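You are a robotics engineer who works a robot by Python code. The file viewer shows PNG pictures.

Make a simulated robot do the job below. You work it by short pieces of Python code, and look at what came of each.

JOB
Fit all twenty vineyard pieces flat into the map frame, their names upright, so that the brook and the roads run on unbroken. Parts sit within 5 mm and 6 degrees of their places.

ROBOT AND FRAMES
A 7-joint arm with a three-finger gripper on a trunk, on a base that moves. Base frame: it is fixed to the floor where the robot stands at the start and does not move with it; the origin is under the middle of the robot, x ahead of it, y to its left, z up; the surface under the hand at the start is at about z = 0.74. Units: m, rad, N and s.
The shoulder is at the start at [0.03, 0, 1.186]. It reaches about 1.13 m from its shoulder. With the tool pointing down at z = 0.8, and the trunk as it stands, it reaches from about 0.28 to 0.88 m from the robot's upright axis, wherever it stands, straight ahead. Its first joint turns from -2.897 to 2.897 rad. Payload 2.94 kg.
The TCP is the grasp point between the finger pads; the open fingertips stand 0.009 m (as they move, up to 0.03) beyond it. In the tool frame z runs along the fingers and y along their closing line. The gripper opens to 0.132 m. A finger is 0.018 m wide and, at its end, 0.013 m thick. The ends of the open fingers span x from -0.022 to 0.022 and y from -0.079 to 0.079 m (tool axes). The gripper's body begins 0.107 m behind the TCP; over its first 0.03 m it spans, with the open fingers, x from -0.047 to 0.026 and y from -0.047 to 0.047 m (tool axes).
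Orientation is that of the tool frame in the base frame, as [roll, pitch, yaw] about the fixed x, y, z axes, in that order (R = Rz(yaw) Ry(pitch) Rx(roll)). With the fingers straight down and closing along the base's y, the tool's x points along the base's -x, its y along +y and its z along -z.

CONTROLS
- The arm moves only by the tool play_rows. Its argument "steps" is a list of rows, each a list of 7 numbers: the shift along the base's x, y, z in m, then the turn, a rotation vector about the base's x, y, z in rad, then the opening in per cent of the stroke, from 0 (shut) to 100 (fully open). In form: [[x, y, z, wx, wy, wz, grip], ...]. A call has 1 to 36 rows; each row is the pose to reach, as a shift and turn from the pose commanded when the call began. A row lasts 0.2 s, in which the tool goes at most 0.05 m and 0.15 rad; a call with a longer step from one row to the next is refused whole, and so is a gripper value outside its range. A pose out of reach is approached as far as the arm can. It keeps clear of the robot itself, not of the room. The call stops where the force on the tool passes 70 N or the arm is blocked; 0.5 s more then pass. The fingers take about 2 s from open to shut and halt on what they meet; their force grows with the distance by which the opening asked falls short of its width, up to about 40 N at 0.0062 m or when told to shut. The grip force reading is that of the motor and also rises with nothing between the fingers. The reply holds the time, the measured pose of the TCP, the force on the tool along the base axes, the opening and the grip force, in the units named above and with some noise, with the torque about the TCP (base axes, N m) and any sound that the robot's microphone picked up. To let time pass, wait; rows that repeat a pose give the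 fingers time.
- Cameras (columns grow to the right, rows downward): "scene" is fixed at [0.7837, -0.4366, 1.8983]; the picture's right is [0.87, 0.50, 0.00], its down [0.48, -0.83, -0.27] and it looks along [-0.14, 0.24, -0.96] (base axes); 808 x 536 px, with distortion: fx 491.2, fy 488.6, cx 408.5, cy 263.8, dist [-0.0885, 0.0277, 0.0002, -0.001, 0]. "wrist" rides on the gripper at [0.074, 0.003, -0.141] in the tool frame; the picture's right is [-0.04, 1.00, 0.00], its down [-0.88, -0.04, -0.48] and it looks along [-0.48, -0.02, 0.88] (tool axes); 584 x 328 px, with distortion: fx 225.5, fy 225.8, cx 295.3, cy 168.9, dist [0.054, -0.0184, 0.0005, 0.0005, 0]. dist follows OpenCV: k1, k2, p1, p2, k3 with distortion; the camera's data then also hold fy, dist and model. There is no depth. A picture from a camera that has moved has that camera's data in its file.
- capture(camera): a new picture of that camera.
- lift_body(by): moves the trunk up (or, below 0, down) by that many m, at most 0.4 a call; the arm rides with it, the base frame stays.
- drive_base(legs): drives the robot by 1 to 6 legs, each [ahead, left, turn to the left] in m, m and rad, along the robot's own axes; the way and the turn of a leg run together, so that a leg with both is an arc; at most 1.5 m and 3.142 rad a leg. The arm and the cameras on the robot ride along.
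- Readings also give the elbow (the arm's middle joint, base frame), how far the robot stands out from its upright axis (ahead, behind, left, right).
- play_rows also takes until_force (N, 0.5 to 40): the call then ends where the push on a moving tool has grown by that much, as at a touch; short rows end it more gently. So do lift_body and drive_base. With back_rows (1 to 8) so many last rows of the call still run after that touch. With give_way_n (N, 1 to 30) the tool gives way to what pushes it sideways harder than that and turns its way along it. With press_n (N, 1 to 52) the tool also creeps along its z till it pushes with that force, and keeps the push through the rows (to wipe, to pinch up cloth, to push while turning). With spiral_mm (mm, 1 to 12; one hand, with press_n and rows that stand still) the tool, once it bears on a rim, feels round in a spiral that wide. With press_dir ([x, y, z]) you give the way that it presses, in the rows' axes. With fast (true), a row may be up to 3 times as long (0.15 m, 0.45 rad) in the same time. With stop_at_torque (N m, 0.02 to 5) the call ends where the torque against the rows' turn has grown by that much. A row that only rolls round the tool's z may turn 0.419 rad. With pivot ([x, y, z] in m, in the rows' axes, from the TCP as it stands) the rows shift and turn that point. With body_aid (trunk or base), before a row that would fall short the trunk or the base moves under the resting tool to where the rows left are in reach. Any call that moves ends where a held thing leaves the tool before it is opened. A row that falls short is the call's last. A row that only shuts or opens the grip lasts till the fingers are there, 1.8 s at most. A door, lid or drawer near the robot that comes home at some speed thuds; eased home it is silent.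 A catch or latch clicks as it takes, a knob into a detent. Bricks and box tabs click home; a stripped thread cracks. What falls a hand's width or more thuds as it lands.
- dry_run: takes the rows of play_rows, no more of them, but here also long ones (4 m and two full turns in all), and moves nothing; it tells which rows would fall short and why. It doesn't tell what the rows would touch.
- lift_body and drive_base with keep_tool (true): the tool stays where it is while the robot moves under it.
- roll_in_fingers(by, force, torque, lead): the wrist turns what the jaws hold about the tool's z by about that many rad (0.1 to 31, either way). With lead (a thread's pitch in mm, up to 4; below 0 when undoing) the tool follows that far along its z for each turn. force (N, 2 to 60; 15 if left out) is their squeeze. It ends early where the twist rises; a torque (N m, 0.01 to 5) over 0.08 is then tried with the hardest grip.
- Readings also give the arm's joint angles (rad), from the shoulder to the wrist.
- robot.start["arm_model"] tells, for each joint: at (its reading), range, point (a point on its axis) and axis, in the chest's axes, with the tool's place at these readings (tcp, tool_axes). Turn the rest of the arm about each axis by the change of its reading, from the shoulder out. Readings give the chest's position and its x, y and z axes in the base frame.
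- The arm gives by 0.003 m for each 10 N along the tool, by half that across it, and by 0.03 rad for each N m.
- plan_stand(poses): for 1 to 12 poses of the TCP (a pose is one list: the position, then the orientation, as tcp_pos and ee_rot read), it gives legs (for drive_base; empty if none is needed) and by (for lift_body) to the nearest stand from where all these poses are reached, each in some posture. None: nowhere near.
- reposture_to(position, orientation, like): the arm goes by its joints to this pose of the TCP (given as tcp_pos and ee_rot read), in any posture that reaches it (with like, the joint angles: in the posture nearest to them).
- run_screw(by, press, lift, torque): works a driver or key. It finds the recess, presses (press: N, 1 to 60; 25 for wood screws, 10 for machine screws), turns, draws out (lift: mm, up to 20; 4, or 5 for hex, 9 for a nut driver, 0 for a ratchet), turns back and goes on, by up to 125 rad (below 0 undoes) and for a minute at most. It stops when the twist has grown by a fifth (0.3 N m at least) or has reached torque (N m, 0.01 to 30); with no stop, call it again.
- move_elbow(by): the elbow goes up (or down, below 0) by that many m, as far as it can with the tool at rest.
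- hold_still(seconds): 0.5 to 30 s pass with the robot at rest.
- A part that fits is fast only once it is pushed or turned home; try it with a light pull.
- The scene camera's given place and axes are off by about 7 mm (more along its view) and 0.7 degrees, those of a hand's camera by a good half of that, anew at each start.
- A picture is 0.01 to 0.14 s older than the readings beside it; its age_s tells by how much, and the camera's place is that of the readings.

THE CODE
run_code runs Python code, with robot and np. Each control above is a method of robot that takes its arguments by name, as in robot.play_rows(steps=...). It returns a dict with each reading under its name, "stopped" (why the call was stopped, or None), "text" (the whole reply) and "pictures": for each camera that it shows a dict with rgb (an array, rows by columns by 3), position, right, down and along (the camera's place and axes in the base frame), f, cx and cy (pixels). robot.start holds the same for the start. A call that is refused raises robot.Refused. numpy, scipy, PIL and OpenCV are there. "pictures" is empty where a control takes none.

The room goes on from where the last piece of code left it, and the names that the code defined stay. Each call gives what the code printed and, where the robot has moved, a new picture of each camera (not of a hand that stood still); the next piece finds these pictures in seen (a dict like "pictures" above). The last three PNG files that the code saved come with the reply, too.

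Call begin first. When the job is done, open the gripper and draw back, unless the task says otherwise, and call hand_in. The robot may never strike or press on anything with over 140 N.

Request:
begin()

```text
The code runs in /workdir/runs/start0.
time_s: 0.0
tcp_pos: [0.3985, -0.2996, 1.0616]
ee_rot: [3.14, -0.001, 3.141]
force: [-0.5, 0.4, 0.7]
ft_torque: [-0.03, -0.01, -0.02]
gripper_width: 0.1318
gripper_force: 0.0
joint angles: [0.686, 0.024, 0.459, 1.857, 0.002, 0.799, -0.686]
elbow: [0.1413, -0.089, 1.5866]
trunk travel left (down, up): [-0.25, 0.29]
robot x, y, heading: [0.0026, -0.0022, 0.001]
stands out: [0.465, 0.27, 0.271, 0.388]
chest position: [0.0048, -0.0008, 1.1853]
chest axes: [[1.0, 0.0, -0.003], [0.0, 1.0, 0.0011], [0.003, -0.0011, 1.0]]
at 0 s; pictures: scene, wrist
```

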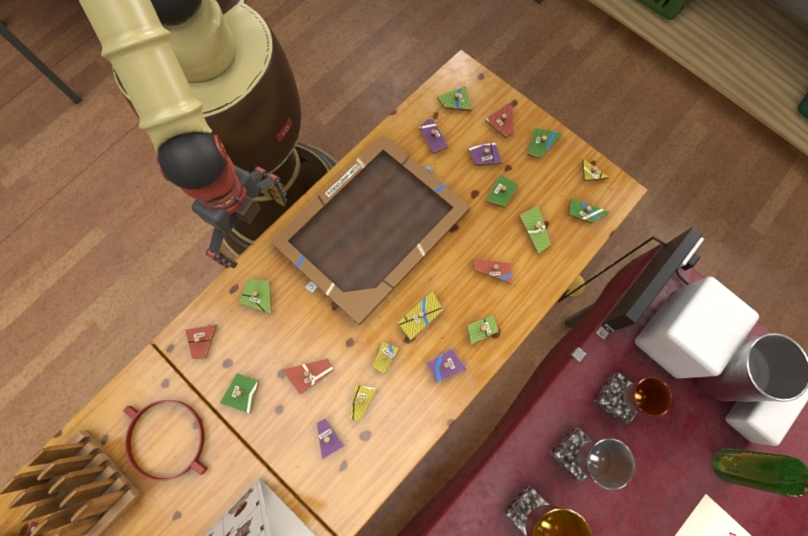

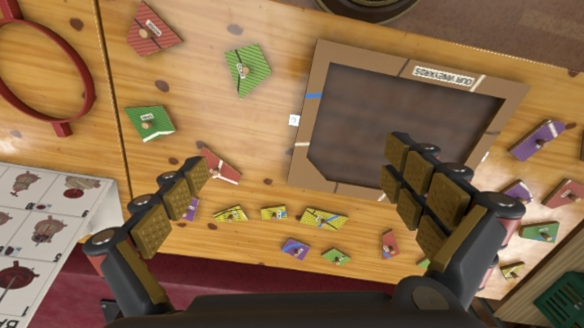

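```python
import cv2, json
from PIL import Image
print(robot.start.keys())
for k,v in robot.start['pictures'].items():
    print(k,{a:(b if a!='rgb' else b.shape) for a,b in v.items()})
print(robot.start['arm_model'])
print(robot.start['text'])
sc=robot.start['pictures']['scene']['rgb']
im=cv2.resize(sc[30:480,160:670],None,fx=3,fy=3,interpolation=cv2.INTER_CUBIC)
Image.fromarray(im).save('s.png')
w=robot.start['pictures']['wrist']['rgb']
Image.fromarray(cv2.resize(w,None,fx=3,fy=3,interpolation=cv2.INTER_CUBIC)).save('w.png')
```

```text
dict_keys(['stopped', 'text', 'time_s', 'tcp_pos', 'ee_rot', 'force', 'ft_torque', 'gripper_width', 'gripper_force', 'joint angles', 'elbow', 'trunk travel left (down, up)', 'robot x, y, heading', 'stands out', 'chest position', 'chest axes', 'pictures', 'arm_model'])
scene {'position': array([ 0.7837, -0.4366,  1.8983]), 'right': array([0.8673, 0.4978, 0.    ]), 'down': array([ 0.4789, -0.8343, -0.2731]), 'along': array([-0.136 ,  0.2369, -0.962 ]), 'f': 491.2, 'cx': 408.5, 'cy': 263.8, 'fy': 488.6, 'dist': array([-0.0885,  0.0277,  0.0002, -0.001 ,  0.    ]), 'model': 'radial', 'age_s': 0.044, 'rgb': (536, 808, 3)}
wrist {'position': array([ 0.3243, -0.2952,  1.2025]), 'right': array([0.0434, 0.9991, 0.0025]), 'down': array([ 0.8792, -0.0394,  0.4748]), 'along': array([ 0.4745, -0.0185, -0.88  ]), 'f': 225.5, 'cx': 295.3, 'cy': 168.9, 'fy': 225.8, 'dist': array([ 0.054 , -0.0184,  0.0005,  0.0005,  0.    ]), 'model': 'radial', 'age_s': 0.051, 'rgb': (328, 584, 3)}
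{'at': [0.68504, 0.02391, 0.4585, 1.85738, 0.00157, 0.80006, -0.68609], 'range': [[-2.86234, 2.86234], [-1.46608, 2.05949], [-0.45379, 1.65806], [0.03491, 2.56563], [-2.86234, 2.86234], [-2.00713, 2.00713], [-3.00197, 3.00197]], 'point': [[0.027, 0.0011, -0.1768], [0.0265, 0.0013, 0.0012], [0.03, -0.0019, 0.2247], [0.1383, -0.0906, 0.4039], [0.2344, -0.1691, 0.3423], [0.3911, -0.2969, 0.1477], [0.3915, -0.297, 0.0777]], 'axis': [[0.003, -0.0011, -1.0], [0.6327, 0.7744, 0.0011], [0.6327, 0.7744, 0.0011], [0.6327, 0.7744, 0.0011], [0.5585, -0.4554, -0.6933], [0.6335, 0.7737, 0.0021], [0.0049, -0.0013, -1.0]], 'slides': [False, False, False, False, False, False, False], 'tcp': [0.3925, -0.2972, -0.1203], 'tool_axes': [[-1.0, 0.0, -0.0049], [0.0, 1.0, -0.0013], [0.0049, -0.0013, -1.0]]}
time_s: 0.0
tcp_pos: [0.3985, -0.2996, 1.0616]
ee_rot: [3.14, -0.001, 3.141]
force: [-0.5, 0.4, 0.7]
ft_torque: [-0.03, -0.01, -0.02]
gripper_width: 0.1318
gripper_force: 0.0
joint angles: [0.686, 0.024, 0.459, 1.857, 0.002, 0.799, -0.686]
elbow: [0.1413, -0.089, 1.5866]
trunk travel left (down, up): [-0.25, 0.29]
robot x, y, heading: [0.0026, -0.0022, 0.001]
stands out: [0.465, 0.27, 0.271, 0.388]
chest position: [0.0048, -0.0008, 1.1853]
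chest axes: [[1.0, 0.0, -0.003], [0.0, 1.0, 0.0011], [0.003, -0.0011, 1.0]]
at 0 s; pictures: s.png, w.png
```

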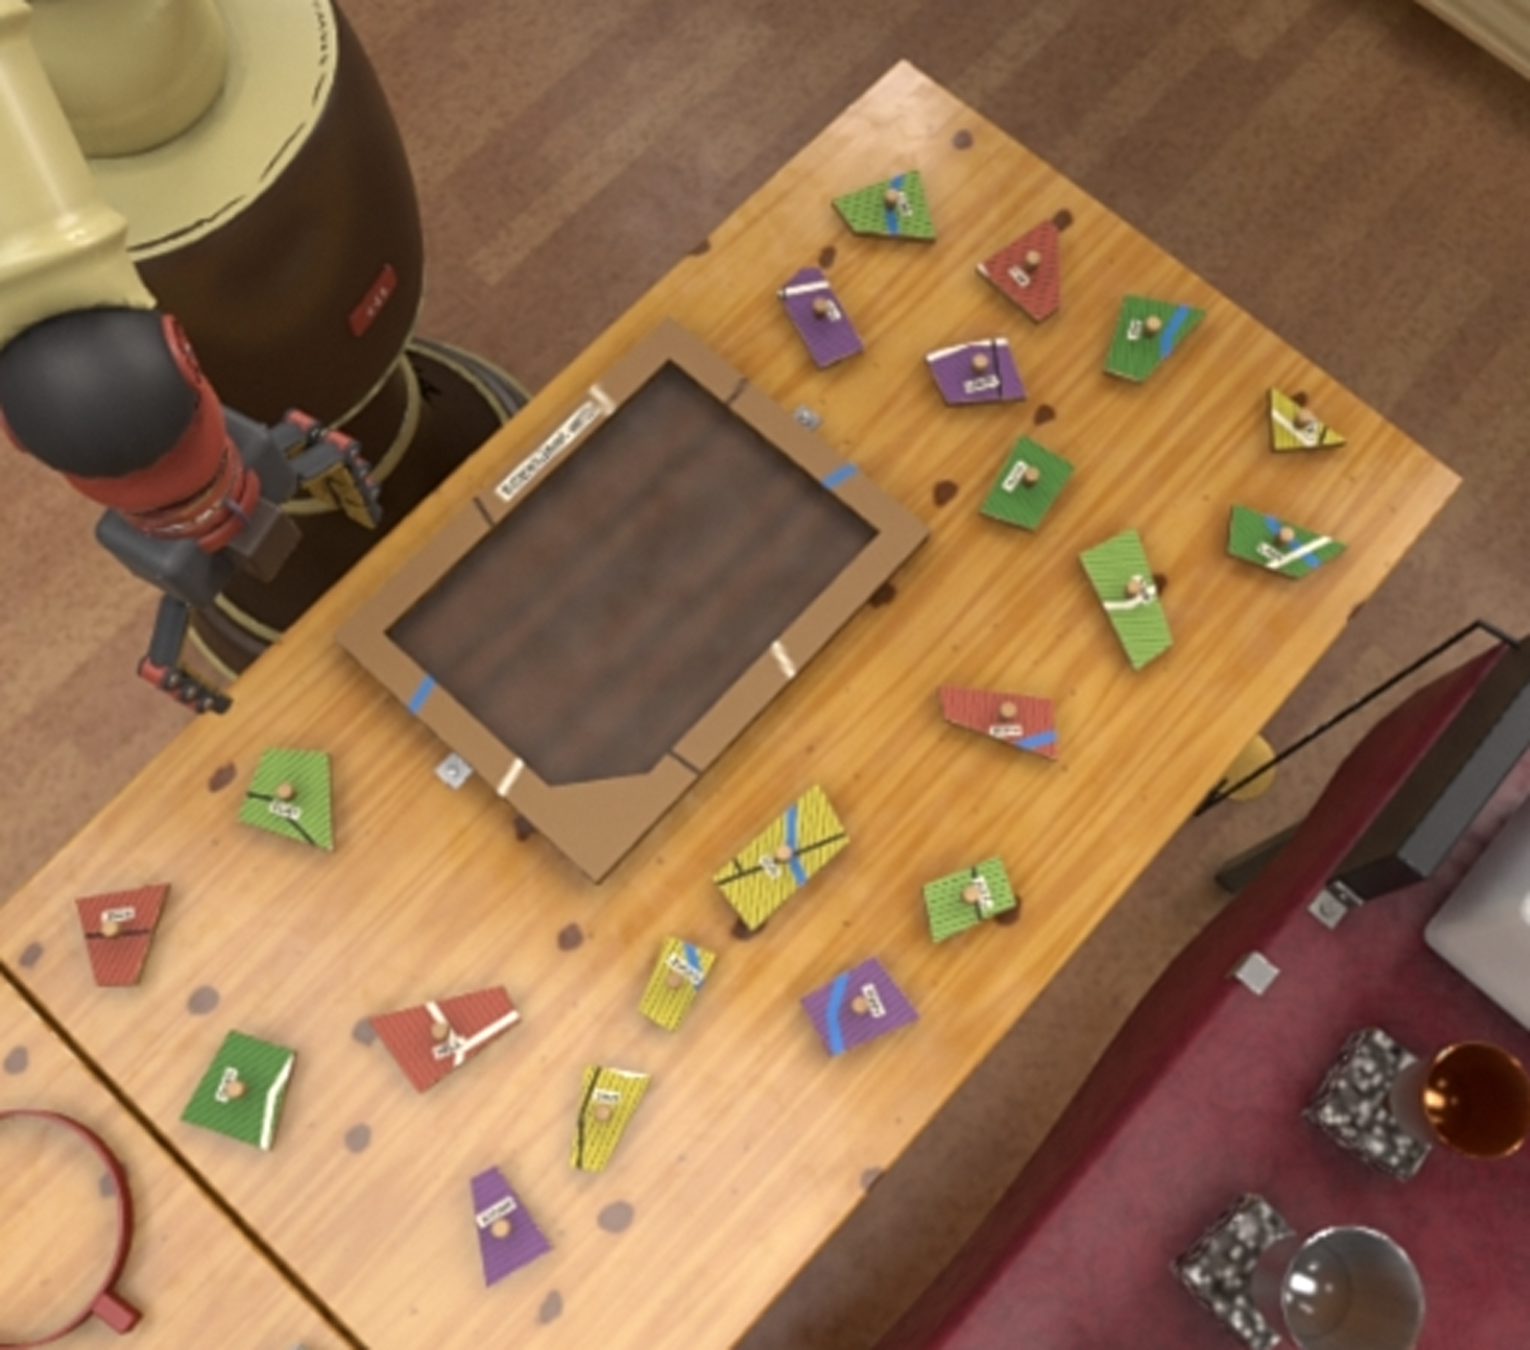

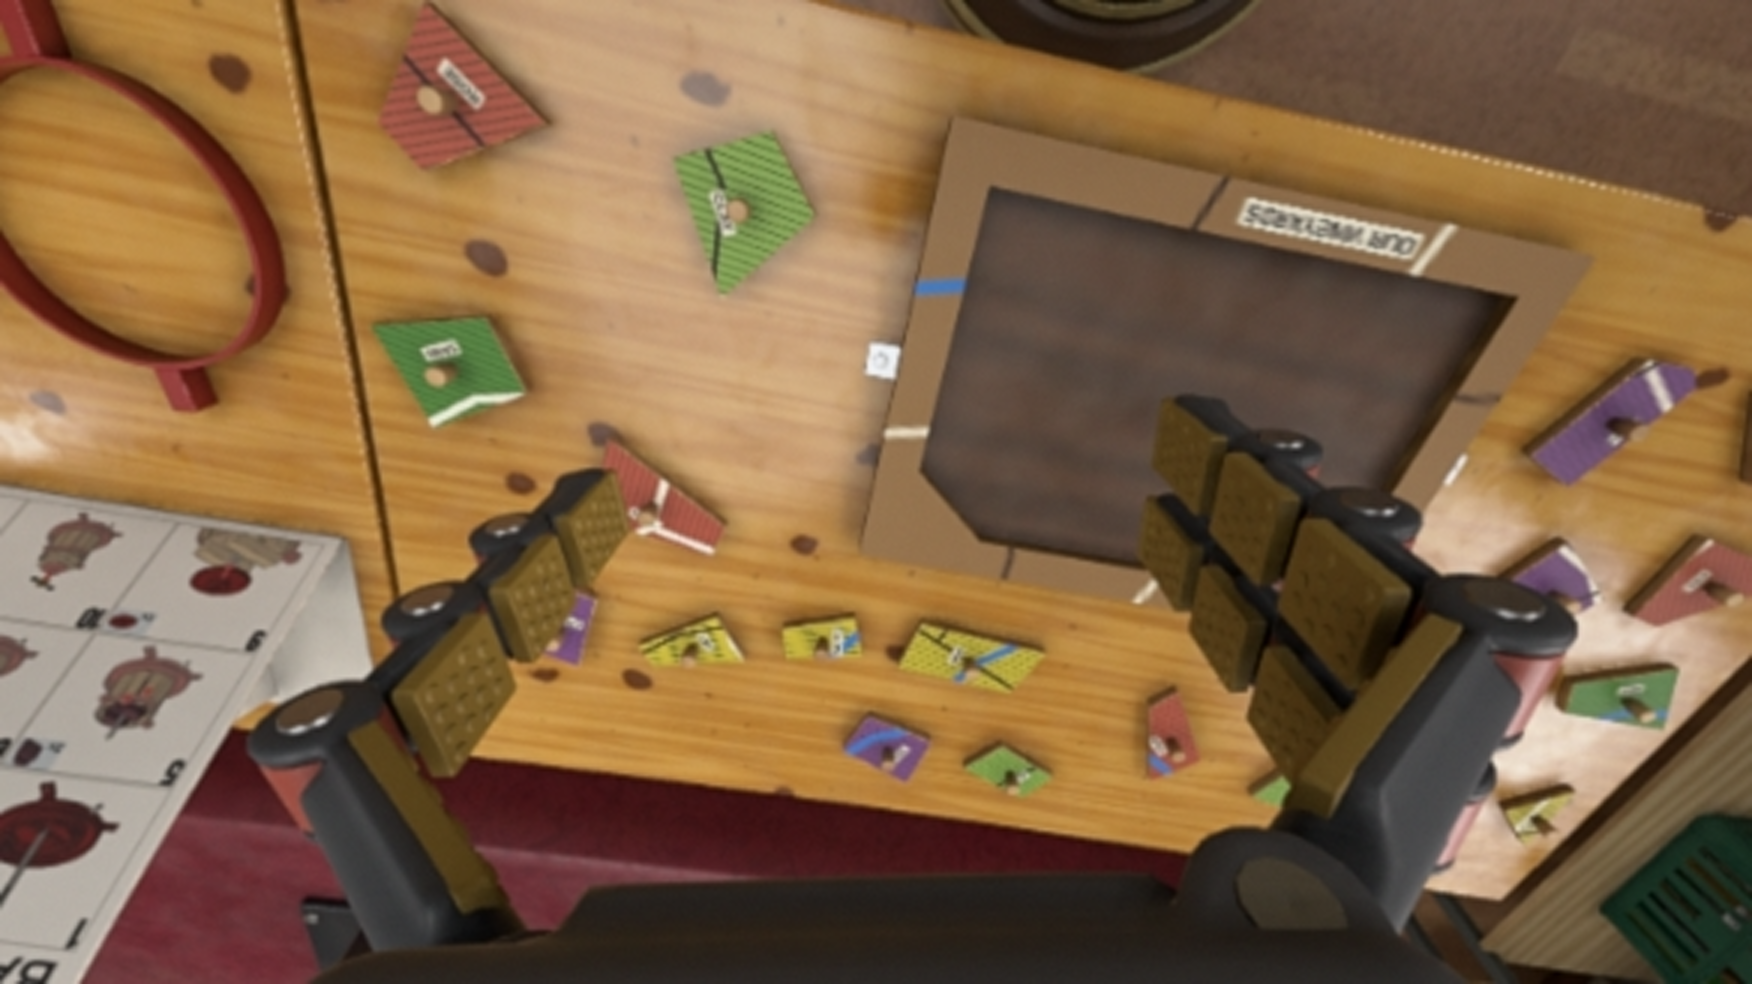

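```python
from scipy.spatial.transform import Rotation as Rot
def cam_R(c): return np.array([c['right'],c['down'],c['along']],float)  # rows
def orthon(R):
    U,S,Vt=np.linalg.svd(R); return U@Vt
def project(c,P):
    P=np.asarray(P,float); sh=P.shape[:-1]
    Q=(P.reshape(-1,3)-c['position'])@orthon(cam_R(c)).T
    z=np.maximum(Q[:,2],1e-6)
    x=Q[:,0]/z; y=Q[:,1]/z
    k1,k2,p1,p2,k3=c['dist']; r2=x*x+y*y
    bad=(r2>3.2)|(Q[:,2]<=0)
    rad=1+k1*r2+k2*r2**2+k3*r2**3
    xd=x*rad+2*p1*x*y+p2*(r2+2*x*x); yd=y*rad+p1*(r2+2*y*y)+2*p2*x*y
    uv=np.stack([c['f']*xd+c['cx'],c['fy']*yd+c['cy']],-1)
    uv[bad]=-1e4
    return uv.reshape(sh+(2,))
def rays(c,uv):
    uv=np.asarray(uv,float).reshape(-1,1,2)
    K=np.array([[c['f'],0,c['cx']],[0,c['fy'],c['cy']],[0,0,1]])
    n=cv2.undistortPointsIter(uv,K,np.array(c['dist'],float),None,None,(cv2.TERM_CRITERIA_COUNT|cv2.TERM_CRITERIA_EPS,50,1e-10)).reshape(-1,2)
    return np.c_[n,np.ones(len(n))]@orthon(cam_R(c))
def backproj(c,uv,z):
    d=rays(c,uv); t=(z-c['position'][2])/d[:,2]
    return c['position']+d*t[:,None]
def ortho(c,x0,x1,y0,y1,z,res,interp=cv2.INTER_CUBIC):
    # picture up = +x, right = -y
    xs=np.arange(x1,x0,-res); ys=np.arange(y1,y0,-res)
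    X,Y=np.meshgrid(xs,ys,indexing='ij')
    uv=project(c,np.stack([X,Y,np.full_like(X,z)],-1)).astype(np.float32)
    return cv2.remap(c['rgb'],uv[...,0],uv[...,1],interp)
def save(im,name): Image.fromarray(im).save(name)
def grid(im,x0,x1,y0,y1,res,step=0.05):
    im=im.copy()
    for x in np.arange(np.ceil(x0/step)*step,x1,step):
        r=int(round((x1-x)/res)); cv2.line(im,(0,r),(12,r),(255,255,255),1); cv2.putText(im,'%.2f'%x,(14,r+4),0,0.4,(255,255,255),1)
    for y in np.arange(np.ceil(y0/step)*step,y1,step):
        r=int(round((y1-y)/res)); cv2.line(im,(r,0),(r,12),(255,255,255),1); cv2.putText(im,'%.2f'%y,(r-16,24),0,0.4,(255,255,255),1)
    return im
S0=robot.start['pictures']['scene']; W0=robot.start['pictures']['wrist']
B=(0.15,0.95,-0.7,0.6)
save(grid(ortho(S0,*B,0.748,0.0008),*B,0.0008),'s.png')
save(grid(ortho(W0,*B,0.748,0.0008),*B,0.0008),'w.png')
```

```text
at 0 s; pictures: s.png, w.png
```

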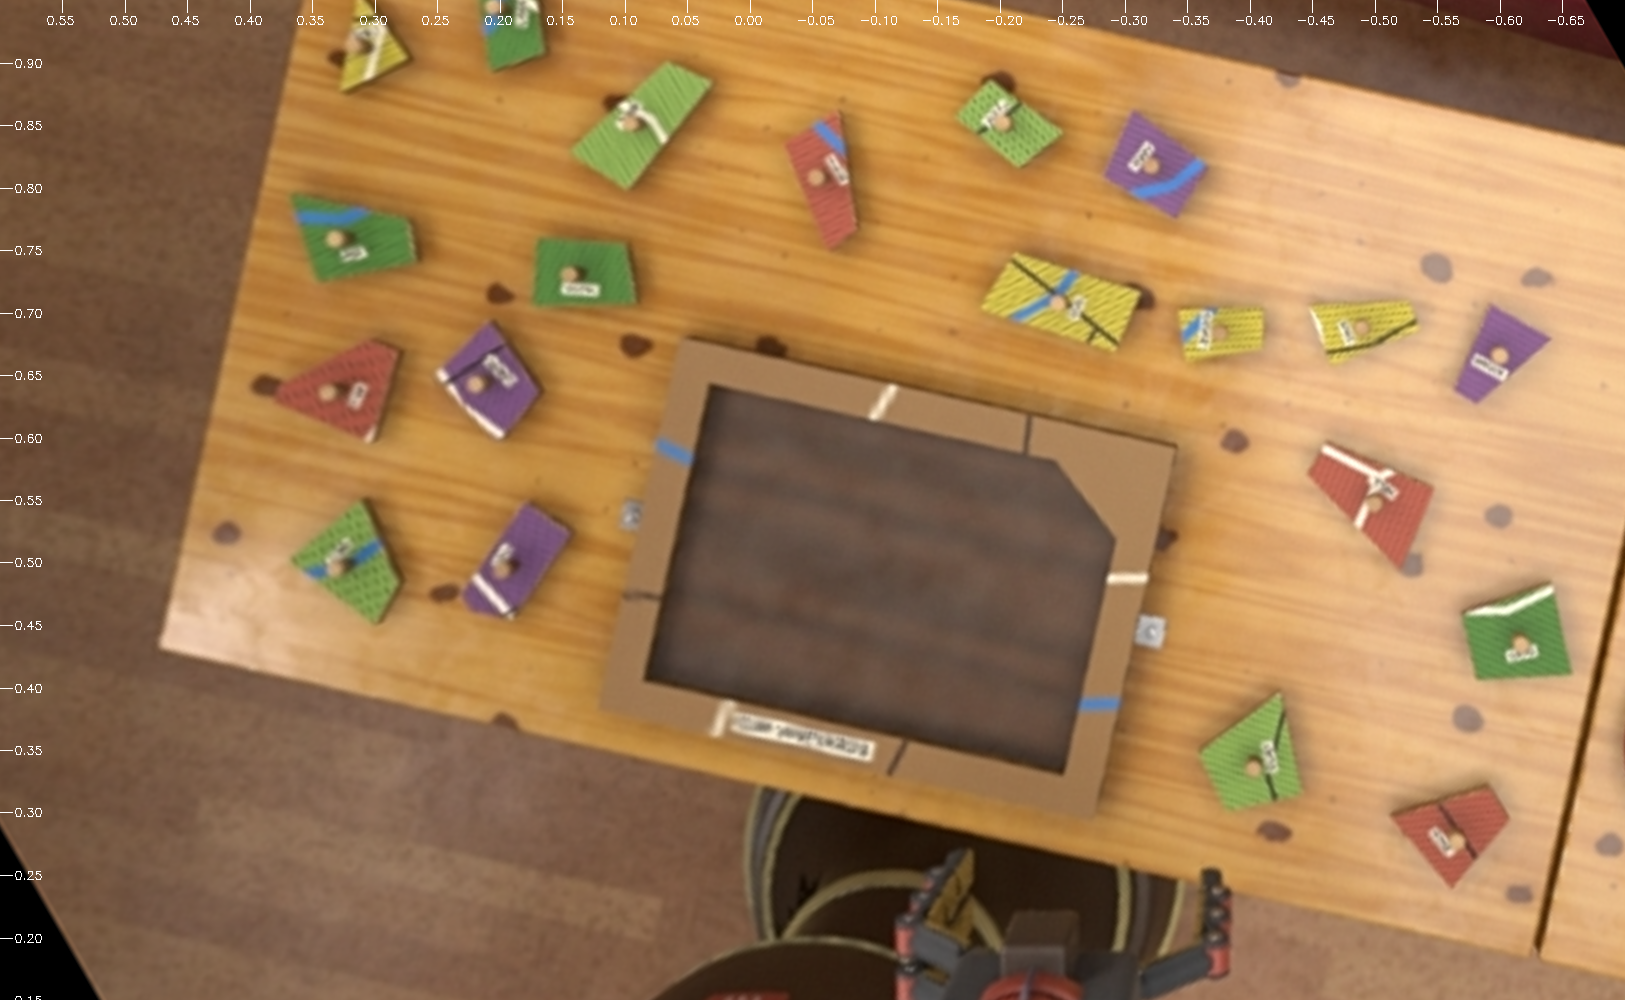

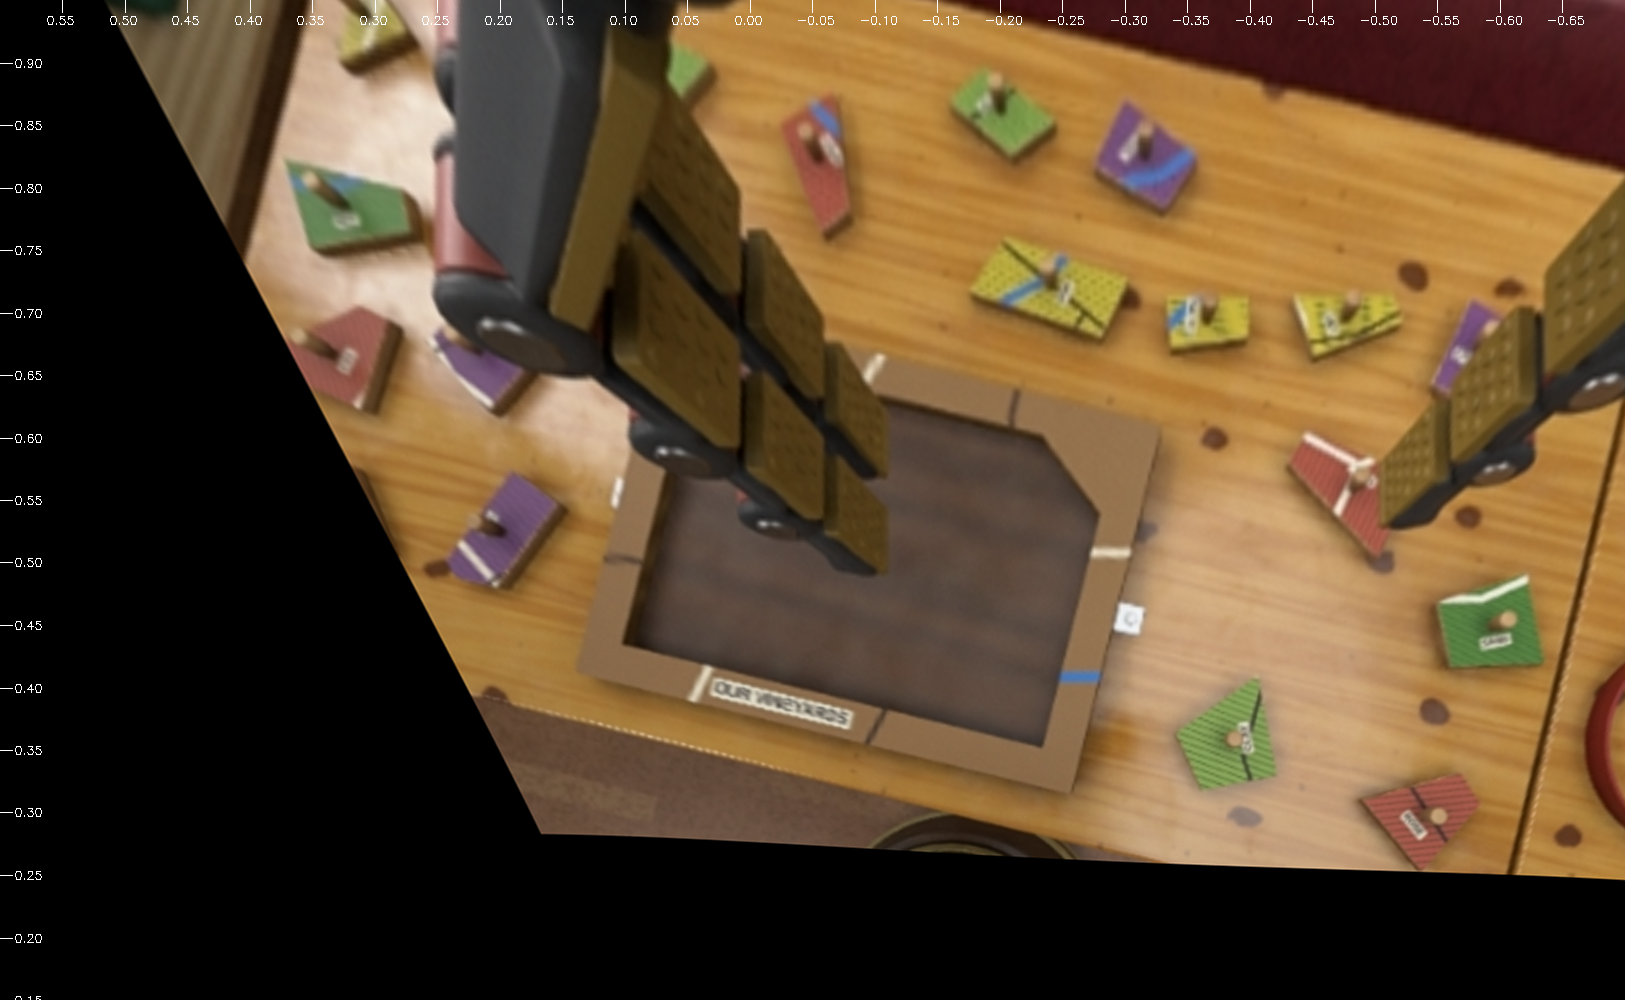

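```python
import time, pickle
R0=np.diag([-1.,1,-1])
def Rz(a): return Rot.from_rotvec([0,0,a]).as_matrix()
def Rtool(yaw,tilt=0.0):
    # tilt>0: camera looks more straight down
    return Rz(yaw)@Rot.from_rotvec([0,tilt,0]).as_matrix()@R0
def Rof(r): return Rot.from_euler('xyz',r['ee_rot']).as_matrix()
ST={'last':robot.start,'p':np.array(robot.start['tcp_pos'],float),'R':Rof(robot.start),'g':100.}
def sync(r):
    ST['last']=r; ST['p']=np.array(r['tcp_pos'],float); ST['R']=Rof(r)
def rows_to(p,R,g=None,ds=0.04,da=0.13,hold=0,ease=True):
    g=ST['g'] if g is None else g
    d=np.array(p,float)-ST['p']; w=Rot.from_matrix(R@ST['R'].T).as_rotvec()
    n=int(max(1,np.ceil(max(np.linalg.norm(d)/ds,np.linalg.norm(w)/da))))
    fr=list(np.arange(1,n+1)/n)
    if ease and n>=3: fr=[0.4/n]+fr[:-1]+[1-0.4/n,1.]
    rows=[list(d*f)+list(w*f)+[g] for f in fr]
    return rows+[rows[-1]]*hold
def move(p=None,R=None,g=None,ds=0.04,da=0.13,hold=0,verbose=False,**kw):
    p=ST['p'].copy() if p is None else np.array(p,float); R=ST['R'].copy() if R is None else R
    while True:
        rows=rows_to(p,R,g,ds,da,hold)
        part=len(rows)>36
        if part: rows=rows[:30]
        r=robot.play_rows(steps=[[float(a) for a in x] for x in rows],**kw)
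        ST['last']=r
        if g is not None: ST['g']=g
        if r['stopped']:
            print('STOPPED:',r['stopped']); sync(r); return r
        ST['p']=ST['p']+np.array(rows[-1][:3]); ST['R']=Rot.from_rotvec(rows[-1][3:6]).as_matrix()@ST['R']
        if not part: break
    e=np.array(r['tcp_pos'])-ST['p']
    if verbose or np.linalg.norm(e)>0.004: print('err',np.round(e*1000,1),np.round(Rot.from_matrix(Rof(r)@ST['R'].T).as_rotvec(),4))
    return r
r=move([0.50,-0.12,0.98],Rtool(-0.2),verbose=True,hold=2)
print(r['text']); print(r['pictures'].keys())
c=robot.capture(camera='wrist'); print(c.keys()); print(c['text']); print({a:b for a,b in c['pictures']['wrist'].items() if a!='rgb'})
```

```text
err [-0.9  0.8  1.6] [-0.0004  0.0011  0.0034]
time_s: 2.9
tcp_pos: [0.4991, -0.1192, 0.9816]
ee_rot: [-3.141, -0.001, 2.945]
force: [-0.1, -0.3, -0.4]
mean force: [0.06, 0.26, -0.02]
ft_torque: [-0.01, -0.04, 0.02]
gripper_width: 0.1318
gripper_force: 0.0
joint angles: [0.251, 0.126, 0.541, 1.834, -0.002, 0.639, -0.052]
elbow: [0.221, -0.0491, 1.5609]
joints allow a turn about the tool's z of: [2.967, -2.967]
trunk travel left (down, up): [-0.25, 0.29]
robot x, y, heading: [0.0026, -0.0022, 0.001]
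stands out: [0.56, 0.27, 0.273, 0.27]
chest position: [0.0038, 0.0004, 1.1856]
chest axes: [[1.0, 0.0, -0.0038], [0.0, 1.0, -0.0001], [0.0038, 0.0001, 1.0]]
dict_keys([])
dict_keys(['stopped', 'text', 'taken', 'pictures'])
taken
{'position': array([ 0.425 , -0.1002,  1.1222]), 'right': array([ 2.369e-01,  9.716e-01, -3.000e-04]), 'down': array([ 0.8555, -0.2084,  0.474 ]), 'along': array([ 0.4604, -0.1126, -0.8805]), 'f': 225.5, 'cx': 295.3, 'cy': 168.9, 'fy': 225.8, 'dist': array([ 0.054 , -0.0184,  0.0005,  0.0005,  0.    ]), 'model': 'radial', 'age_s': 0.049}
at 3 s; pictures: scene, wrist
```

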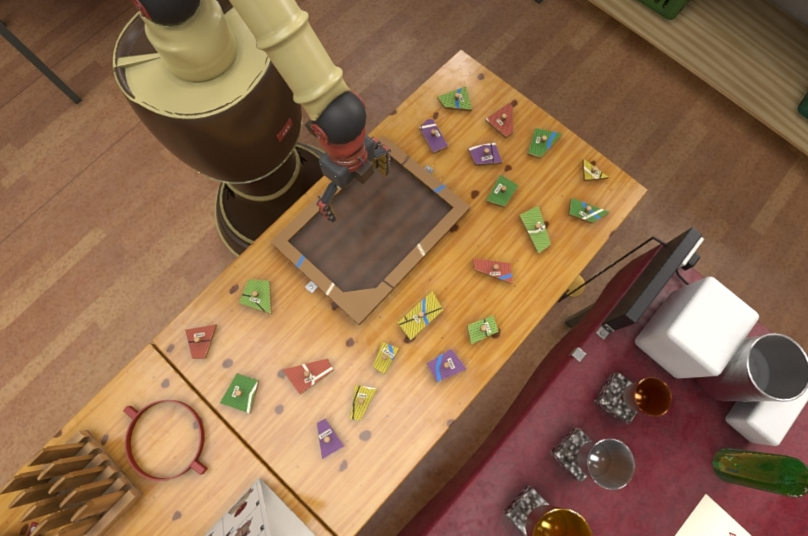

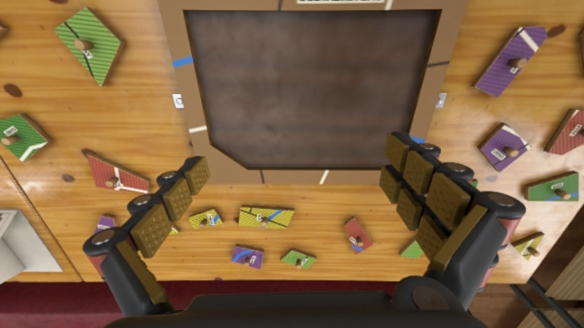

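```python
SHOTS=[]
TC=np.array([0.074,0.003,-0.141])
def shot(tag='',n=1,settle=0.5):
    r=robot.hold_still(seconds=settle); ST['last']=r
    cs=[robot.capture(camera='wrist')['pictures']['wrist'] for i in range(n)]
    c=dict(cs[0]); 
    if n>1:
        c['rgb']=np.clip(np.mean([a['rgb'].astype(np.float32) for a in cs],0)+0.5,0,255).astype(np.uint8)
    c['allpos']=[a['position'] for a in cs]; c['allR']=[cam_R(a) for a in cs]
    c['position']=np.mean(c['allpos'],0); Rm=orthon(np.mean(c['allR'],0)); c['right'],c['down'],c['along']=Rm
    c.update(tag=tag,tcp=np.array(r['tcp_pos']),Rt=Rof(r),cmd_p=ST['p'].copy(),cmd_R=ST['R'].copy(),q=r['joint angles'],base=r['robot x, y, heading'],g=ST['g'],idx=len(SHOTS))
    SHOTS.append(c); return c
def cam_over(x,y,zc,yaw,tilt):
    R=Rtool(yaw,tilt); return np.array([x,y,zc])-R@TC,R
c=shot('f',n=4)
print(np.array(c['allpos'])); print([np.round(Rot.from_matrix(orthon(a)@cam_R(c).T).as_rotvec(),4) for a in c['allR']]); print(c['tcp'])
t0=time.time()
for (x,y,zc,yaw,tilt) in [(0.52,-0.1,1.10,-0.2,0.3),(0.52,-0.1,1.06,0.6,0.25),(0.54,-0.1,1.10,1.37,0.25),(0.56,-0.1,1.06,2.1,0.2),(0.52,-0.08,1.0,1.37,0.0),(0.5,-0.1,1.0,-0.2,0.2),(0.52,-0.1,1.06,-1.0,0.25),(0.54,-0.1,1.10,-1.77,0.25),(0.58,-0.1,1.08,-2.6,0.2),(0.52,-0.12,1.0,-1.77,0.0)]:
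    p,R=cam_over(x,y,zc,yaw,tilt)
    r=move(p,R); c=shot('f',n=3)
    print(np.round(p,3),np.round((c['tcp']-p)*1000,1),np.round(Rot.from_matrix(c['Rt']@R.T).as_rotvec(),4),c['q'],round(time.time()-t0,1))
def sheet(ims,cols):
    h=max(i.shape[0] for i in ims); w=max(i.shape[1] for i in ims); rows=-(-len(ims)//cols)
    out=np.zeros((rows*h,cols*w,3),np.uint8)
    for k,i in enumerate(ims): out[(k//cols)*h:(k//cols)*h+i.shape[0],(k%cols)*w:(k%cols)*w+i.shape[1]]=i
    return out
save(sheet([s['rgb'] for s in SHOTS],3),'w.png')
```

```text
[[ 0.4255 -0.1002  1.1221]
 [ 0.4255 -0.1002  1.1221]
 [ 0.4255 -0.1002  1.1221]
 [ 0.4255 -0.1002  1.1221]]
[array([0., 0., 0.]), array([0., 0., 0.]), array([0., 0., 0.]), array([0., 0., 0.])]
[ 0.4995 -0.1192  0.9815]
[ 0.548 -0.109  0.943] [-1.3  0.1  1.5] [-0.0045 -0.0001  0.0028] [0.204, 0.457, 0.452, 1.522, -0.007, 1.002, -0.005] 2.6
[ 0.552 -0.082  0.905] [-0.7  2.1  1. ] [ 0.002   0.005  -0.0016] [0.075, 0.442, 0.51, 1.58, -0.211, 0.817, -0.515] 5.8
[ 0.55  -0.065  0.945] [-0.9  0.9  1.4] [-0.0042 -0.0007 -0.004 ] [-0.003, 0.297, 0.517, 1.717, -0.393, 0.698, -1.047] 8.9
[ 0.54  -0.06   0.907] [0.4 0.6 0.9] [ 0.003   0.0047 -0.0009] [0.031, 0.281, 0.541, 1.848, -0.44, 0.398, -1.73] 11.7
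[ 0.538 -0.008  0.859] [-1.1  1.2  0.3] [-0.0035 -0.0019  0.0036] [0.016, 0.396, 0.55, 1.768, 0.0, 0.421, -1.389] 14.5
[ 0.543 -0.112  0.847] [-1.7  1.5  0.8] [-0.0021 -0.0026  0.0027] [0.211, 0.55, 0.494, 1.581, -0.007, 0.709, -0.007] 18.1
[ 0.537 -0.133  0.905] [-1.1  1.8  1.5] [-0.0019  0.0029  0.0033] [0.333, 0.461, 0.461, 1.627, 0.211, 0.798, 0.501] 21.1
[ 0.53  -0.135  0.945] [-0.7  0.8 -1. ] [0.0007 0.0034 0.0053] [0.391, 0.312, 0.468, 1.768, 0.394, 0.681, 1.056] 24.2
[ 0.54  -0.12   0.927] [0.2 0.3 0.5] [0.0057 0.0011 0.0035] [0.311, 0.295, 0.457, 1.888, 0.408, 0.4, 1.918] 27.3
[ 0.502 -0.192  0.859] [-2.3  1.3  1.1] [-0.0005  0.0027 -0.0016] [0.386, 0.429, 0.494, 1.794, -0.003, 0.424, 1.389] 30.2
at 31 s; pictures: scene, wrist, w.png
```

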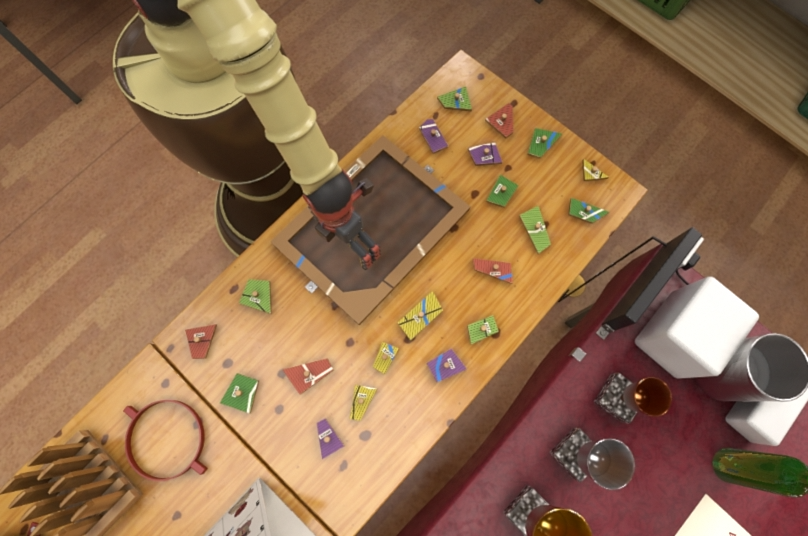

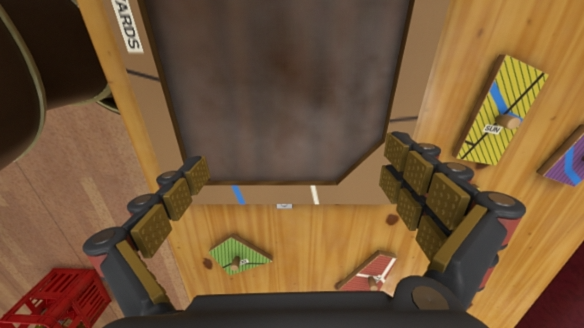

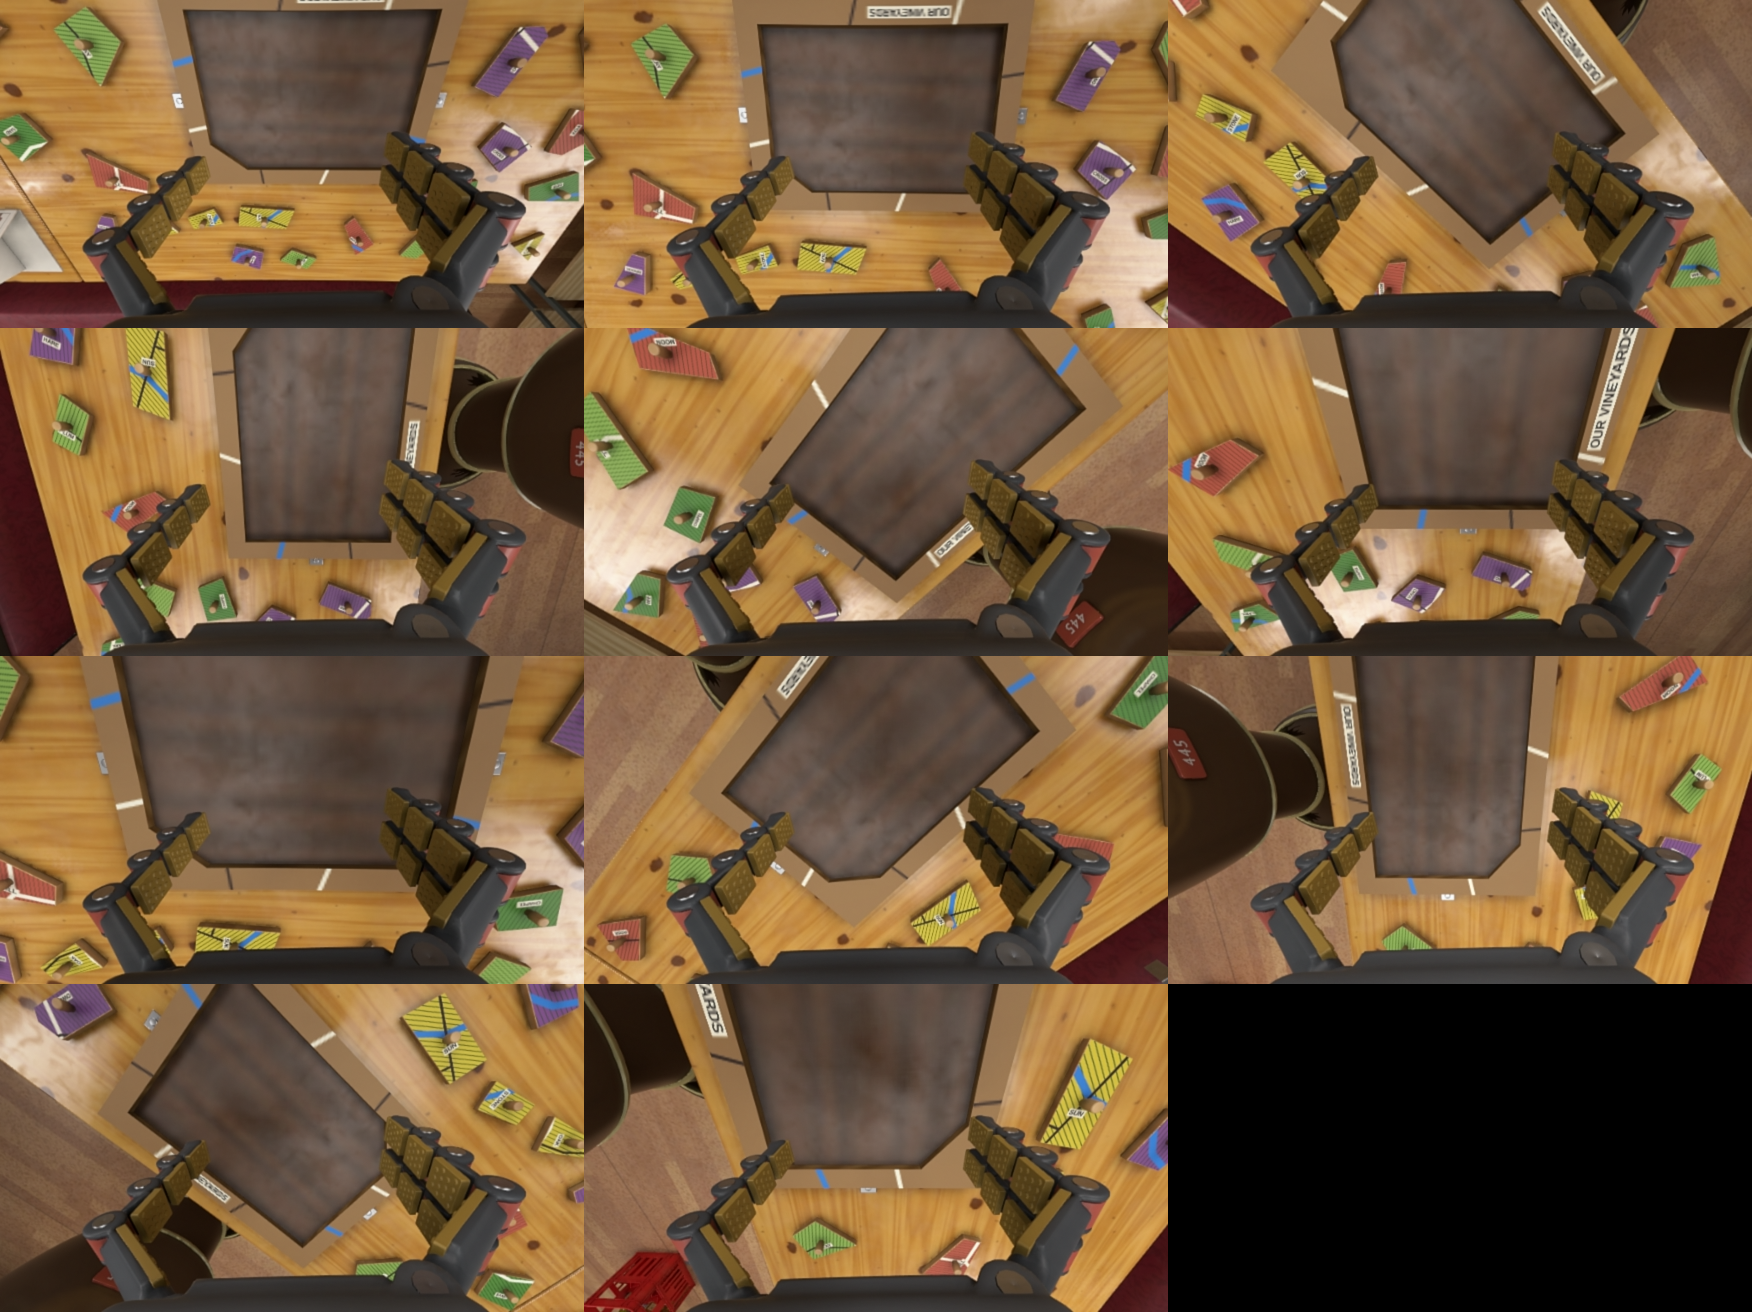

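```python
P0=np.array([(0.915,0.305),(0.945,0.19),(0.85,0.085),(0.805,-0.06),(0.85,-0.208),(0.82,-0.325),(0.76,0.32),(0.733,0.132),(0.71,-0.25),(0.685,-0.378),(0.688,-0.487),(0.665,-0.597),(0.64,0.325),(0.645,0.207),(0.50,0.318),(0.50,0.186),(0.553,-0.50),(0.44,-0.615),(0.345,-0.405),(0.285,-0.56)])+[0.014,0.015]
def wrap(a): return (a+np.pi)%(2*np.pi)-np.pi
def cur_yaw():
    M=ST['R']@R0.T; return np.arctan2(M[1,0]-M[0,1],M[0,0]+M[1,1])
def base_xy(): return np.array(ST['last']['robot x, y, heading'][:2])
def az(p): d=np.array(p[:2])-base_xy(); return np.arctan2(d[1],d[0])
def go(p,yaw,tilt=0.0,**kw):
    # turn so that the yaw relative to the arm's bearing never passes +-pi
    rel0=wrap(cur_yaw()-az(ST['p'])); rel1=wrap(yaw-az(p))
    y0=az(ST['p'])+rel0; y1=az(p)+rel1
    if abs(y1-y0)>2.6:
        pm=(ST['p']+np.array(p))/2
        r=move(pm,Rtool((y0+y1)/2,tilt),**kw)
        if r['stopped']: return r
    return move(p,Rtool(yaw,tilt),**kw)
def rmax_ok(p,R):
    w=np.array(p)-0.268*R[:,2]; b=base_xy(); d=w[:2]-b
    return np.hypot(np.linalg.norm(d)-0.027,w[2]-ST['last']['chest position'][2])
def view_pose(xy,rel,zc=0.985,tilt=0.15):
    a=az(xy); yaw=a+rel
    c=np.array(xy)-0.015*np.array([np.cos(yaw),np.sin(yaw)])
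    p,R=cam_over(c[0],c[1],zc,yaw,tilt)
    while rmax_ok(p,R)>0.835:
        p[:2]-=0.005*np.array([np.cos(a),np.sin(a)])
    return p,yaw,tilt
order=[18,19,17,16,11,10,9,8,5,4,3,2,1,0,6,7,13,12,14,15]
for i in order:
    p,yaw,t=view_pose(P0[i],-1.57)
    r=go(p,yaw,t); c=shot('p%d'%i,n=3)
    print(i,np.round(p,3),np.round((c['tcp']-p)*1000,1),c['q'])
    if r['stopped']: break
save(sheet([s['rgb'] for s in SHOTS[11:]],4),'w.png')
```

```text
18 [ 0.33  -0.413  0.835] [-0.5  0.6  0.6] [1.023, 0.475, 0.539, 1.73, 0.34, 0.452, 1.065]
19 [ 0.265 -0.56   0.835] [-1.4  1.7  0.1] [1.239, 0.649, 0.44, 1.494, 0.26, 0.599, 1.183]
17 [ 0.423 -0.62   0.835] [-1.2  1.5 -0.4] [1.061, 0.934, 0.279, 1.117, 0.197, 0.843, 1.297]
16 [ 0.541 -0.511  0.835] [-1.5  0.3  1.2] [0.841, 0.899, 0.302, 1.154, 0.204, 0.817, 1.29]
err [-3.6 -0.7  1.8] [0.0031 0.0021 0.0066]
11 [ 0.626 -0.585  0.835] [-3.6 -0.7  1.6] [0.827, 1.295, 0.07, 0.661, 0.164, 1.136, 1.375]
10 [ 0.679 -0.501  0.835] [-1.2  3.5  1.1] [0.707, 1.203, 0.129, 0.768, 0.173, 1.059, 1.368]
9 [ 0.679 -0.395  0.835] [-1.9  0.6  1.2] [0.6, 0.99, 0.258, 1.021, 0.19, 0.894, 1.328]
8 [ 0.71  -0.269  0.835] [-0.6  0.4  3. ] [0.433, 0.923, 0.307, 1.11, 0.204, 0.829, 1.309]
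5 [ 0.786 -0.332  0.835] [-0.4  1.7  0.1] [0.461, 1.248, 0.115, 0.716, 0.166, 1.084, 1.381]
4 [ 0.824 -0.222  0.835] [-1.5  1.6 -0.4] [0.321, 1.237, 0.126, 0.726, 0.169, 1.073, 1.382]
3 [ 0.814 -0.082  0.835] [-1.4  2.  -0.1] [0.155, 1.091, 0.218, 0.895, 0.183, 0.958, 1.358]
2 [0.851 0.061 0.835] [-2.1 -0.   3. ] [-0.026, 1.216, 0.14, 0.738, 0.169, 1.061, 1.389]
1 [0.842 0.142 0.835] [-0.9  1.4  1.8] [-0.127, 1.234, 0.133, 0.717, 0.166, 1.073, 1.403]
0 [0.82  0.243 0.835] [-0.9  1.7  0.4] [-0.251, 1.241, 0.131, 0.709, 0.169, 1.072, 1.407]
6 [0.786 0.3   0.835] [-0.5  1.6 -0.8] [-0.33, 1.189, 0.164, 0.768, 0.173, 1.037, 1.398]
7 [0.751 0.11  0.835] [-2.   0.6  3.1] [-0.096, 0.899, 0.342, 1.105, 0.206, 0.819, 1.323]
13 [0.668 0.186 0.835] [-2.4  0.8  0.7] [-0.225, 0.742, 0.44, 1.3, 0.234, 0.688, 1.278]
12 [0.669 0.306 0.835] [-1.5  2.   0.2] [-0.393, 0.848, 0.379, 1.164, 0.209, 0.773, 1.328]
14 [0.532 0.3   0.835] [-2.4  0.3  0.6] [-0.473, 0.574, 0.546, 1.504, 0.284, 0.55, 1.218]
15 [0.525 0.165 0.835] [-1.1  2.   0.3] [-0.25, 0.459, 0.621, 1.646, 0.344, 0.456, 1.127]
at 77 s; pictures: scene, wrist
```

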